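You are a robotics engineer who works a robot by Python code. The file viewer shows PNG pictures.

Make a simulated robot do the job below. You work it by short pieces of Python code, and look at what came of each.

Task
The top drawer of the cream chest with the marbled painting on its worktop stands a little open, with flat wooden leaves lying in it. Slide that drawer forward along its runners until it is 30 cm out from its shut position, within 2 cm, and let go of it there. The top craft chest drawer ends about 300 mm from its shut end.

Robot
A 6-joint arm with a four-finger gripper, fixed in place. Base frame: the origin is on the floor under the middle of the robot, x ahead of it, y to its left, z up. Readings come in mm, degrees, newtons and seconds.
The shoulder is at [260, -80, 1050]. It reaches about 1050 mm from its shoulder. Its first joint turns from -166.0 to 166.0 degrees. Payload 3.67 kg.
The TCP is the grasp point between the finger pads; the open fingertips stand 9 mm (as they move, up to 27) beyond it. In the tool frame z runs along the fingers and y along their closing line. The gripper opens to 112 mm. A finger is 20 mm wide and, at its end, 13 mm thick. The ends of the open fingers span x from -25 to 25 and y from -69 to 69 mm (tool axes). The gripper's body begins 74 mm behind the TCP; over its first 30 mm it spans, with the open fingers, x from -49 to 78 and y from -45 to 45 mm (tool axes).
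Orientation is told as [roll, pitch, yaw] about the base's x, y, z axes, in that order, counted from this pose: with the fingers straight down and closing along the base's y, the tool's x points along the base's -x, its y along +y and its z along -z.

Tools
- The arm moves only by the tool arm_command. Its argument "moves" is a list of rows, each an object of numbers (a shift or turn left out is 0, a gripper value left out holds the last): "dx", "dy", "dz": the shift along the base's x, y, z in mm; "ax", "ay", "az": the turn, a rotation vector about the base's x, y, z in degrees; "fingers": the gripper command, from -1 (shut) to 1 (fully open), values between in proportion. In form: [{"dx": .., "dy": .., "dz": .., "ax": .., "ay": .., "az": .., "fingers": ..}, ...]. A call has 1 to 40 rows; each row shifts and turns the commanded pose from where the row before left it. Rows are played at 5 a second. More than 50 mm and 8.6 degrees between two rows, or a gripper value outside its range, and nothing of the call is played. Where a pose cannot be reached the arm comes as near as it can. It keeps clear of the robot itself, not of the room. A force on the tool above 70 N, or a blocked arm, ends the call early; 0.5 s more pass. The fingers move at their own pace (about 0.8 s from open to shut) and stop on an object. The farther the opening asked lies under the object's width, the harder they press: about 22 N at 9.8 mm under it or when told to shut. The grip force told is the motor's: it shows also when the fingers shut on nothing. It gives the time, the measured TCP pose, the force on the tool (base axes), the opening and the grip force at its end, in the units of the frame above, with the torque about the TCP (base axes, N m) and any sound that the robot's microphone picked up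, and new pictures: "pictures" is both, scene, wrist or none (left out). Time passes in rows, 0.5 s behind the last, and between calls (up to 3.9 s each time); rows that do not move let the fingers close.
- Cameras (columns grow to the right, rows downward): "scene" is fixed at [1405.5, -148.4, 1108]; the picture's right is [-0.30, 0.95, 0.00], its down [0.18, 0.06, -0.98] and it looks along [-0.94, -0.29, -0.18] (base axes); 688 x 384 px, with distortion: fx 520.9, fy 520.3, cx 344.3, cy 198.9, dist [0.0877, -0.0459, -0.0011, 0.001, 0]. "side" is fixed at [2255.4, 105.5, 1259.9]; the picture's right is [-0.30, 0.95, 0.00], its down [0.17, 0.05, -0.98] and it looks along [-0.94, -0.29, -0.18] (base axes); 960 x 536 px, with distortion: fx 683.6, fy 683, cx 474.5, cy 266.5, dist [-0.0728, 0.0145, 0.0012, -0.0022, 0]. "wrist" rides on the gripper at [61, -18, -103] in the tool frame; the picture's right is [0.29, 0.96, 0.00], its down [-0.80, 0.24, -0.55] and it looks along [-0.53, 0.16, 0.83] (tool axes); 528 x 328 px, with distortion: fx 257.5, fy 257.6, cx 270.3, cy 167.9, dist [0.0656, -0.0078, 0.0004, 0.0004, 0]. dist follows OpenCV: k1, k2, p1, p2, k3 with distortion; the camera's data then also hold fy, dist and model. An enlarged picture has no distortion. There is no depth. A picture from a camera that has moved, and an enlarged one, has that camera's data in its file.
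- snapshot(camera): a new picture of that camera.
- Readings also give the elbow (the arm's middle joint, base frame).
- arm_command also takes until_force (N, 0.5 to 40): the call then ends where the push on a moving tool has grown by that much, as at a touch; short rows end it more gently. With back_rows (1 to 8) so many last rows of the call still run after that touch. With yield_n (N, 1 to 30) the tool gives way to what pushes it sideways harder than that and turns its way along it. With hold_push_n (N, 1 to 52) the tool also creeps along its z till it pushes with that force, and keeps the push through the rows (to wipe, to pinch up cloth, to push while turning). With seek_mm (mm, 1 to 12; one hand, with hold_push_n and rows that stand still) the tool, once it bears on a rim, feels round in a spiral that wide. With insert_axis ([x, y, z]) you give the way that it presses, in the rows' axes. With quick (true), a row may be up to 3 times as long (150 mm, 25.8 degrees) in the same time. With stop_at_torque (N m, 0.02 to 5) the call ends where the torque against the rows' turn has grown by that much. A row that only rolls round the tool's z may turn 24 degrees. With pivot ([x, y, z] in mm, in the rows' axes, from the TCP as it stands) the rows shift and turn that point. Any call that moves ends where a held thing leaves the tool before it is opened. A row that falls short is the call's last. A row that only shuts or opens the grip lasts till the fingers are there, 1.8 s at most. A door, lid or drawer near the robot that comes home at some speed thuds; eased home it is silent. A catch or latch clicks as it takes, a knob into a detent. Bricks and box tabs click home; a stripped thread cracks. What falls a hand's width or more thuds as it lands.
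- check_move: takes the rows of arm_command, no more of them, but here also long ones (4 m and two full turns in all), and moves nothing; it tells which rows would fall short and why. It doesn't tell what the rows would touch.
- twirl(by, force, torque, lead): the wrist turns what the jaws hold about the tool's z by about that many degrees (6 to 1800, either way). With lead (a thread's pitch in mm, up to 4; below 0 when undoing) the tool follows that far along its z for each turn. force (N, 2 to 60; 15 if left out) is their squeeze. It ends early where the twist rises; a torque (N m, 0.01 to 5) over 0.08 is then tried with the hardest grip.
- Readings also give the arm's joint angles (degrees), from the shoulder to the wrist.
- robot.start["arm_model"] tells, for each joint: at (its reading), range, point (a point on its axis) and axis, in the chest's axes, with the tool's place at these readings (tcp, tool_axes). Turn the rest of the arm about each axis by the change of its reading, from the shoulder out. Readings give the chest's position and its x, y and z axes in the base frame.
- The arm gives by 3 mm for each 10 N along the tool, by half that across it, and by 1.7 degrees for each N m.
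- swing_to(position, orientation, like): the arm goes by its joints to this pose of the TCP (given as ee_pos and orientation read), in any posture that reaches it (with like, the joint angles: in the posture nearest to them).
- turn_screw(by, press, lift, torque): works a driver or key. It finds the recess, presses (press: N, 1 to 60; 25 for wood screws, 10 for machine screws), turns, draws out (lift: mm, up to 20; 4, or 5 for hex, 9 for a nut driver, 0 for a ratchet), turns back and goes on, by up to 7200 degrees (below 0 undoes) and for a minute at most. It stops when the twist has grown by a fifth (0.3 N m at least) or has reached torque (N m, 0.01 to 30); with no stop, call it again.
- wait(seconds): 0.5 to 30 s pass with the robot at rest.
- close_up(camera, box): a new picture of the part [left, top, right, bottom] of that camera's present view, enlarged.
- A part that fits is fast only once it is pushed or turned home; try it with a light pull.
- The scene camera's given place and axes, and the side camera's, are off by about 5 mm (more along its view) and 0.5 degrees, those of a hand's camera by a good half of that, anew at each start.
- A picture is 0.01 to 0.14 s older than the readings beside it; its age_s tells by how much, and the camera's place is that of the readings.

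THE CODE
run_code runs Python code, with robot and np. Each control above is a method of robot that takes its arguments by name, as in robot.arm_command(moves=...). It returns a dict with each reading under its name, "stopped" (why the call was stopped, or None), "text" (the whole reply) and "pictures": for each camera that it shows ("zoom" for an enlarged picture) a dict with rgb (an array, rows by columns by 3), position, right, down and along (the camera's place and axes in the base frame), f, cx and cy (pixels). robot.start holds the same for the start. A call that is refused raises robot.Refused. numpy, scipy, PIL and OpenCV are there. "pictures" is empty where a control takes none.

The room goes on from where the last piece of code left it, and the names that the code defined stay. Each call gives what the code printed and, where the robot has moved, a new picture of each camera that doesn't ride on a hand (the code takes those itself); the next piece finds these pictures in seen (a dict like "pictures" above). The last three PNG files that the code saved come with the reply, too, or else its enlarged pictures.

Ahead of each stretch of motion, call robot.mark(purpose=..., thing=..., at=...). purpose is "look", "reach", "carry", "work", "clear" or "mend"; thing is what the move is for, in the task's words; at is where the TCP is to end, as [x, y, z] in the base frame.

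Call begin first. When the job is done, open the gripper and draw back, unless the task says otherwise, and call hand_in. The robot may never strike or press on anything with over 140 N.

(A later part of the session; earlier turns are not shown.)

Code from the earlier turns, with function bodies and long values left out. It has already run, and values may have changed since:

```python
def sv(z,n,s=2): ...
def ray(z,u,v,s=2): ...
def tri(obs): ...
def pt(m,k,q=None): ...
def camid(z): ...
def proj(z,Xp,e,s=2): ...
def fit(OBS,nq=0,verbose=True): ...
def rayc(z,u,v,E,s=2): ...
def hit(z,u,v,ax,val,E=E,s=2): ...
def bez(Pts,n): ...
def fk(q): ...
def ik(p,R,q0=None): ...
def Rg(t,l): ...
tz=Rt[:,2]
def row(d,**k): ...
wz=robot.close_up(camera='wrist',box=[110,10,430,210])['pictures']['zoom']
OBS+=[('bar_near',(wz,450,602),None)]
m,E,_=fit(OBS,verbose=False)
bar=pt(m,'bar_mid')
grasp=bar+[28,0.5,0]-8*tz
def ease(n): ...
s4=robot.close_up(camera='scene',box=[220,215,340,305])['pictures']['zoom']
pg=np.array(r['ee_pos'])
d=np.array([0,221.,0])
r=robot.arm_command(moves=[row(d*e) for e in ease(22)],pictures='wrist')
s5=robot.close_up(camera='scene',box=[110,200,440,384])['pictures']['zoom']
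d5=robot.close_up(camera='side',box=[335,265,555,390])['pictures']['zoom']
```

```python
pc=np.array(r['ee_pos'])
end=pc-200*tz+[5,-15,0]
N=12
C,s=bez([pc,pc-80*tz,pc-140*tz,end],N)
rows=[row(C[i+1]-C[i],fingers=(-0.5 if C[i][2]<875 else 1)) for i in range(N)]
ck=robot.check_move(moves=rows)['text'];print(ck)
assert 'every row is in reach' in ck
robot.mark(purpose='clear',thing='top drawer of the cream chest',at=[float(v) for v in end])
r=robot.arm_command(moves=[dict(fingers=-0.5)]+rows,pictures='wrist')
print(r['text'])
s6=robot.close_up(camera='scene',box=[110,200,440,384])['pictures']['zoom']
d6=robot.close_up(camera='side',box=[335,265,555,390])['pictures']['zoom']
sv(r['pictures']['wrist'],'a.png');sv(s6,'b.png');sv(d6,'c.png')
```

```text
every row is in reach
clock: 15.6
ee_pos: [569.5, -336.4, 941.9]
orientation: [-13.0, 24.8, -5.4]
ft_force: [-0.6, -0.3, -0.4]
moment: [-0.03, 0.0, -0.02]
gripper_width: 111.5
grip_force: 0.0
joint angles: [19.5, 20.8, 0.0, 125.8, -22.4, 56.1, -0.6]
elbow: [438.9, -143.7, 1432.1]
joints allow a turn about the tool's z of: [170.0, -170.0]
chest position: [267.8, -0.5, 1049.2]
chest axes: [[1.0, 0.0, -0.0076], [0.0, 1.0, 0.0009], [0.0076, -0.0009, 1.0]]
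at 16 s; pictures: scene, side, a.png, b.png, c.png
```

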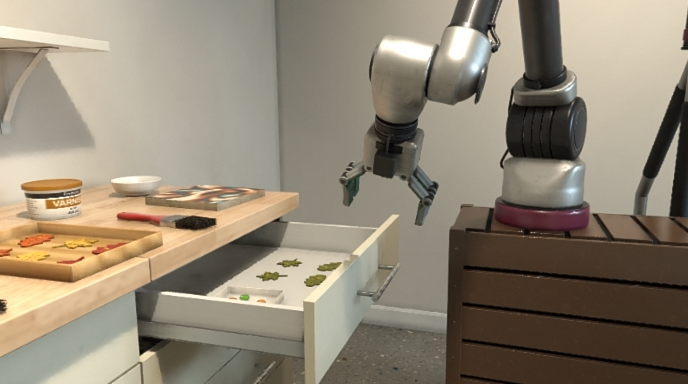

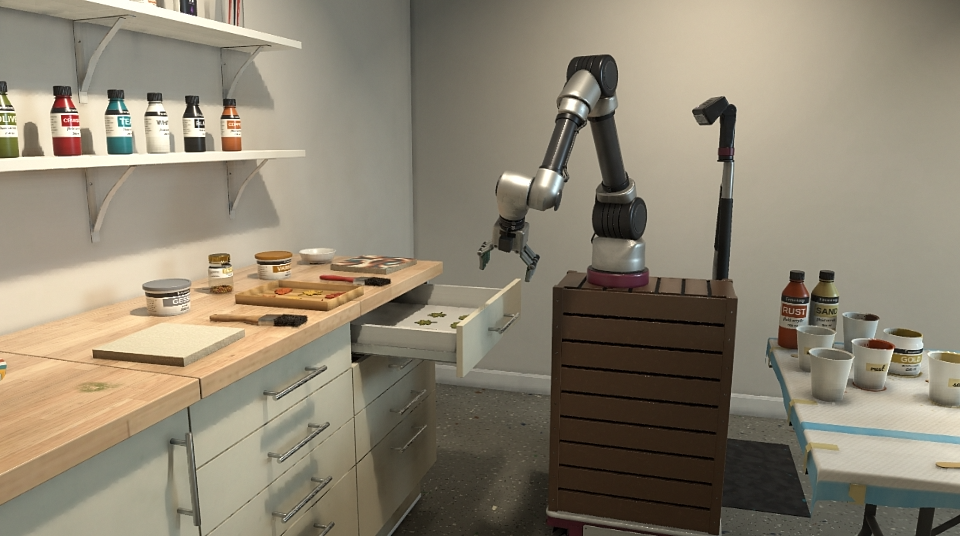

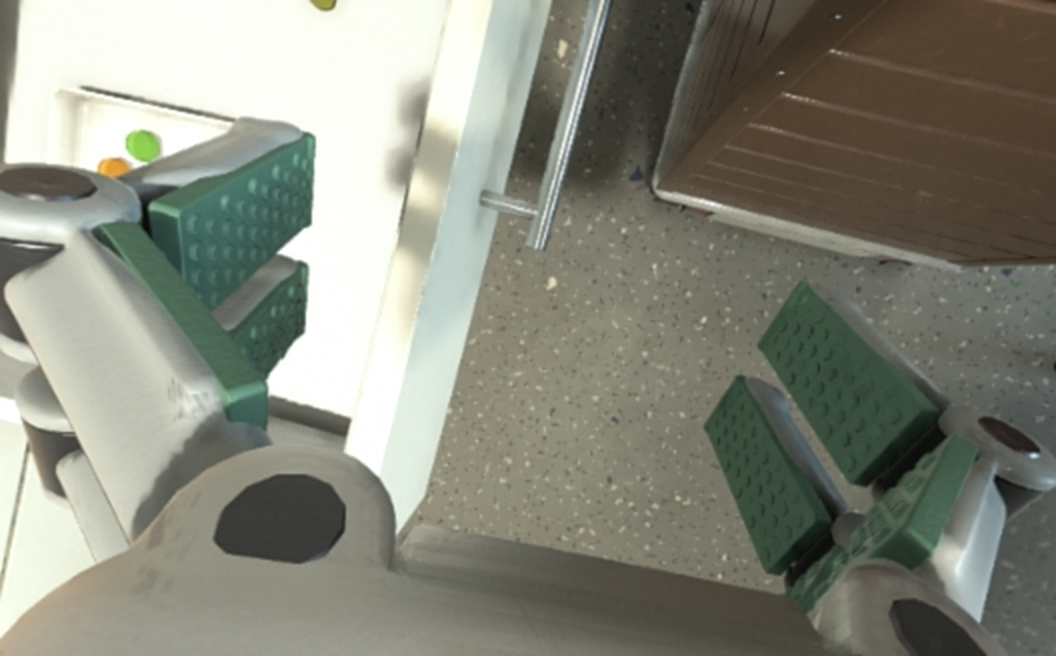

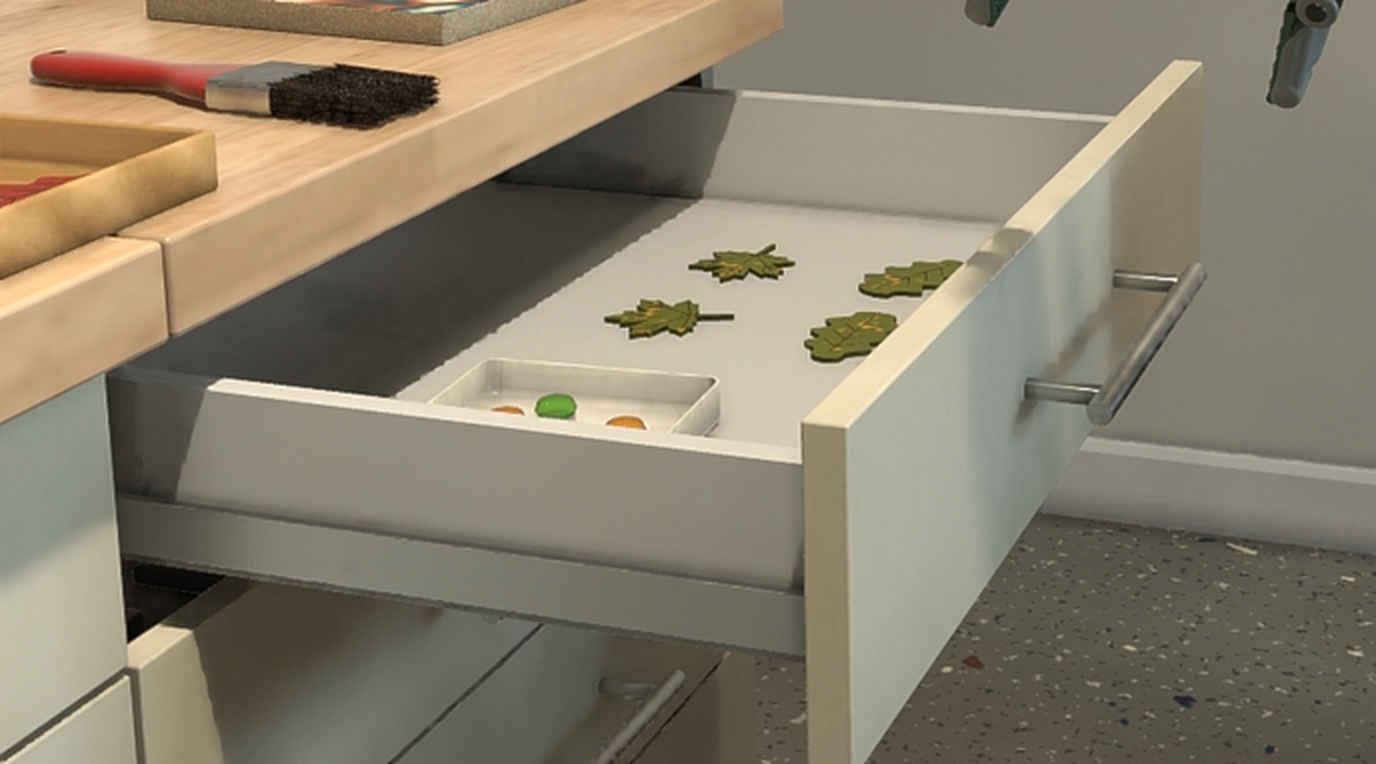

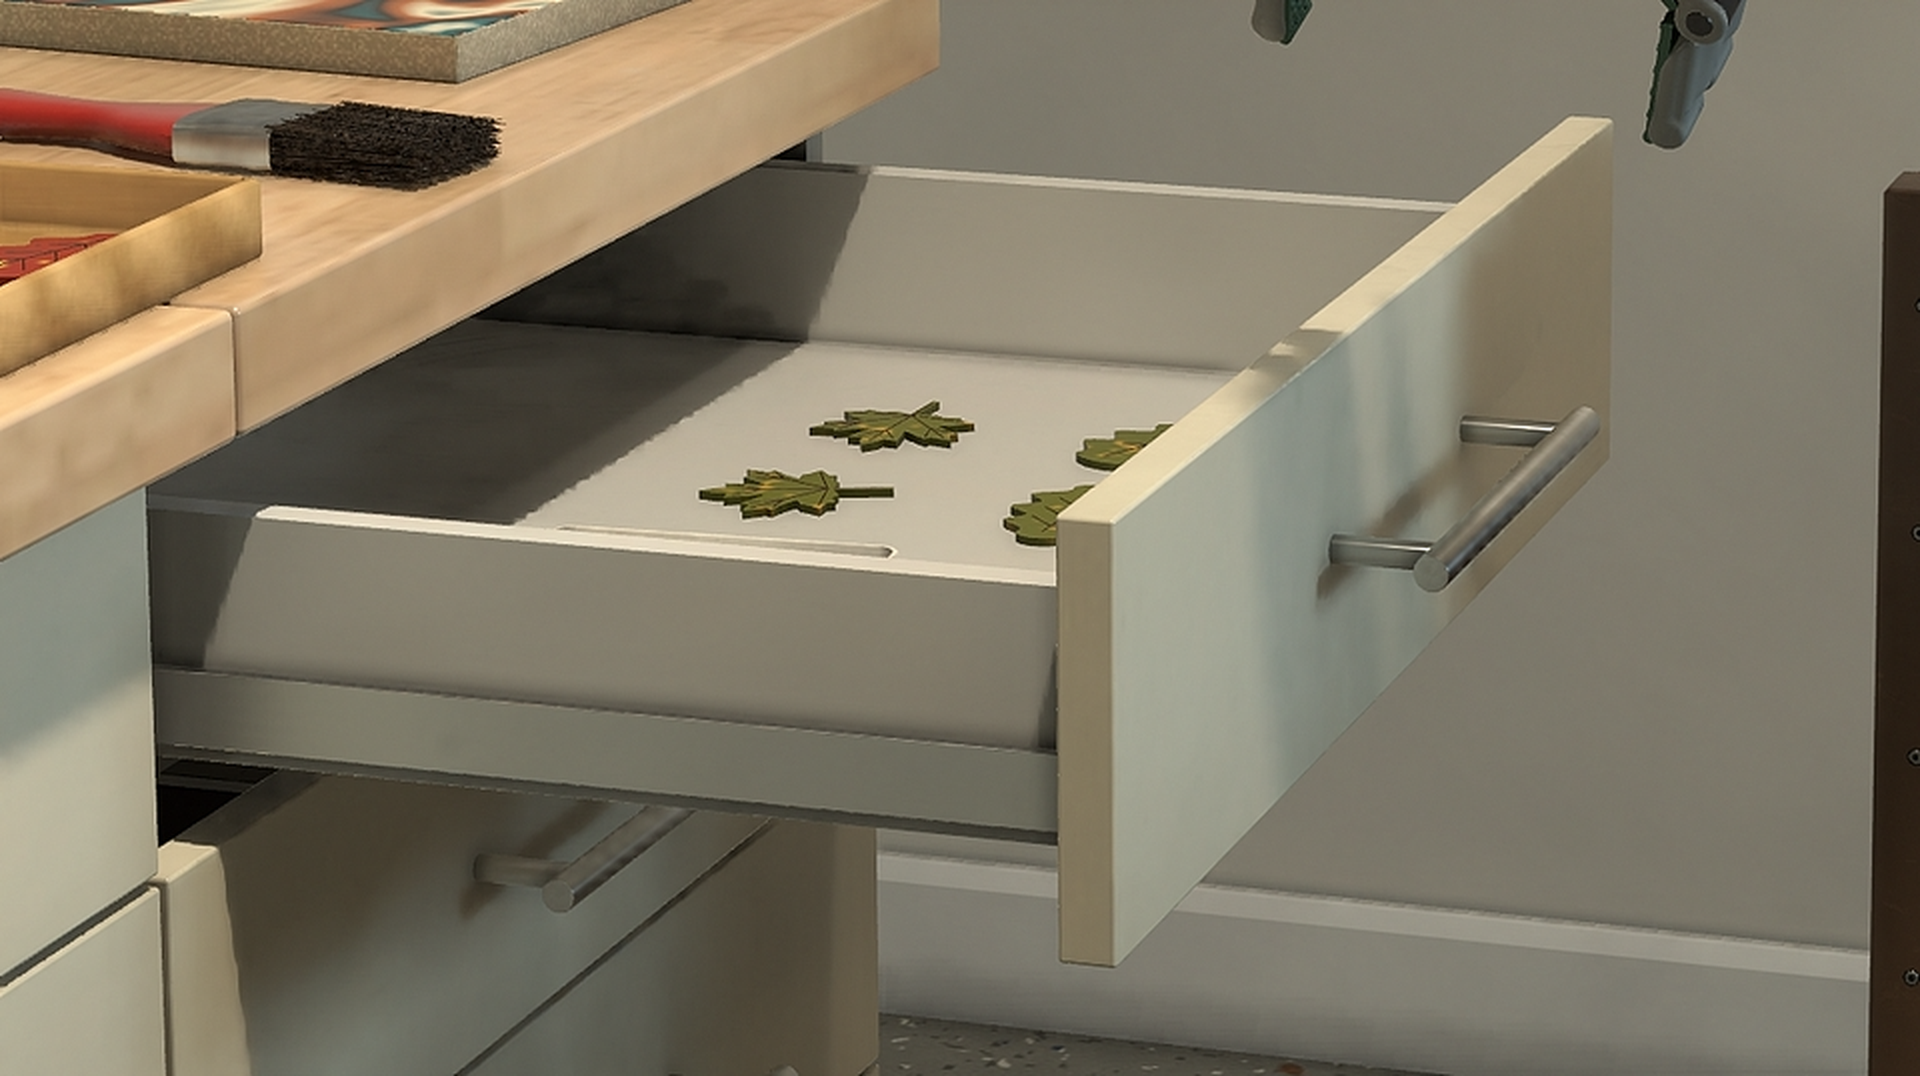

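```python
O2=OBS+[('near_top_front',(s6,847,427),0),('far_top_front',(s6,1201,63),0),('bar_near',(s6,1099,413),0),
('near_top_front',(d6,1113,522),0),('near_bot_front',(d6,1115,967),0),('far_top_front',(d6,1612,119),0),('bar_near',(d6,1432,574),0),
('d2_near_top_front',(d6,166,883),0),('d2_near_top_front',(s6,139,670),0)]
m2,E2,Q=fit(O2,1,verbose=False);print('start',m2['q'],'now',Q)
```

```text
start 80.1284453260918 now [298.97758788]
at 16 s; pictures: none, as the robot has not moved
```

Request:
hand_in()

```text
Handed in.
```

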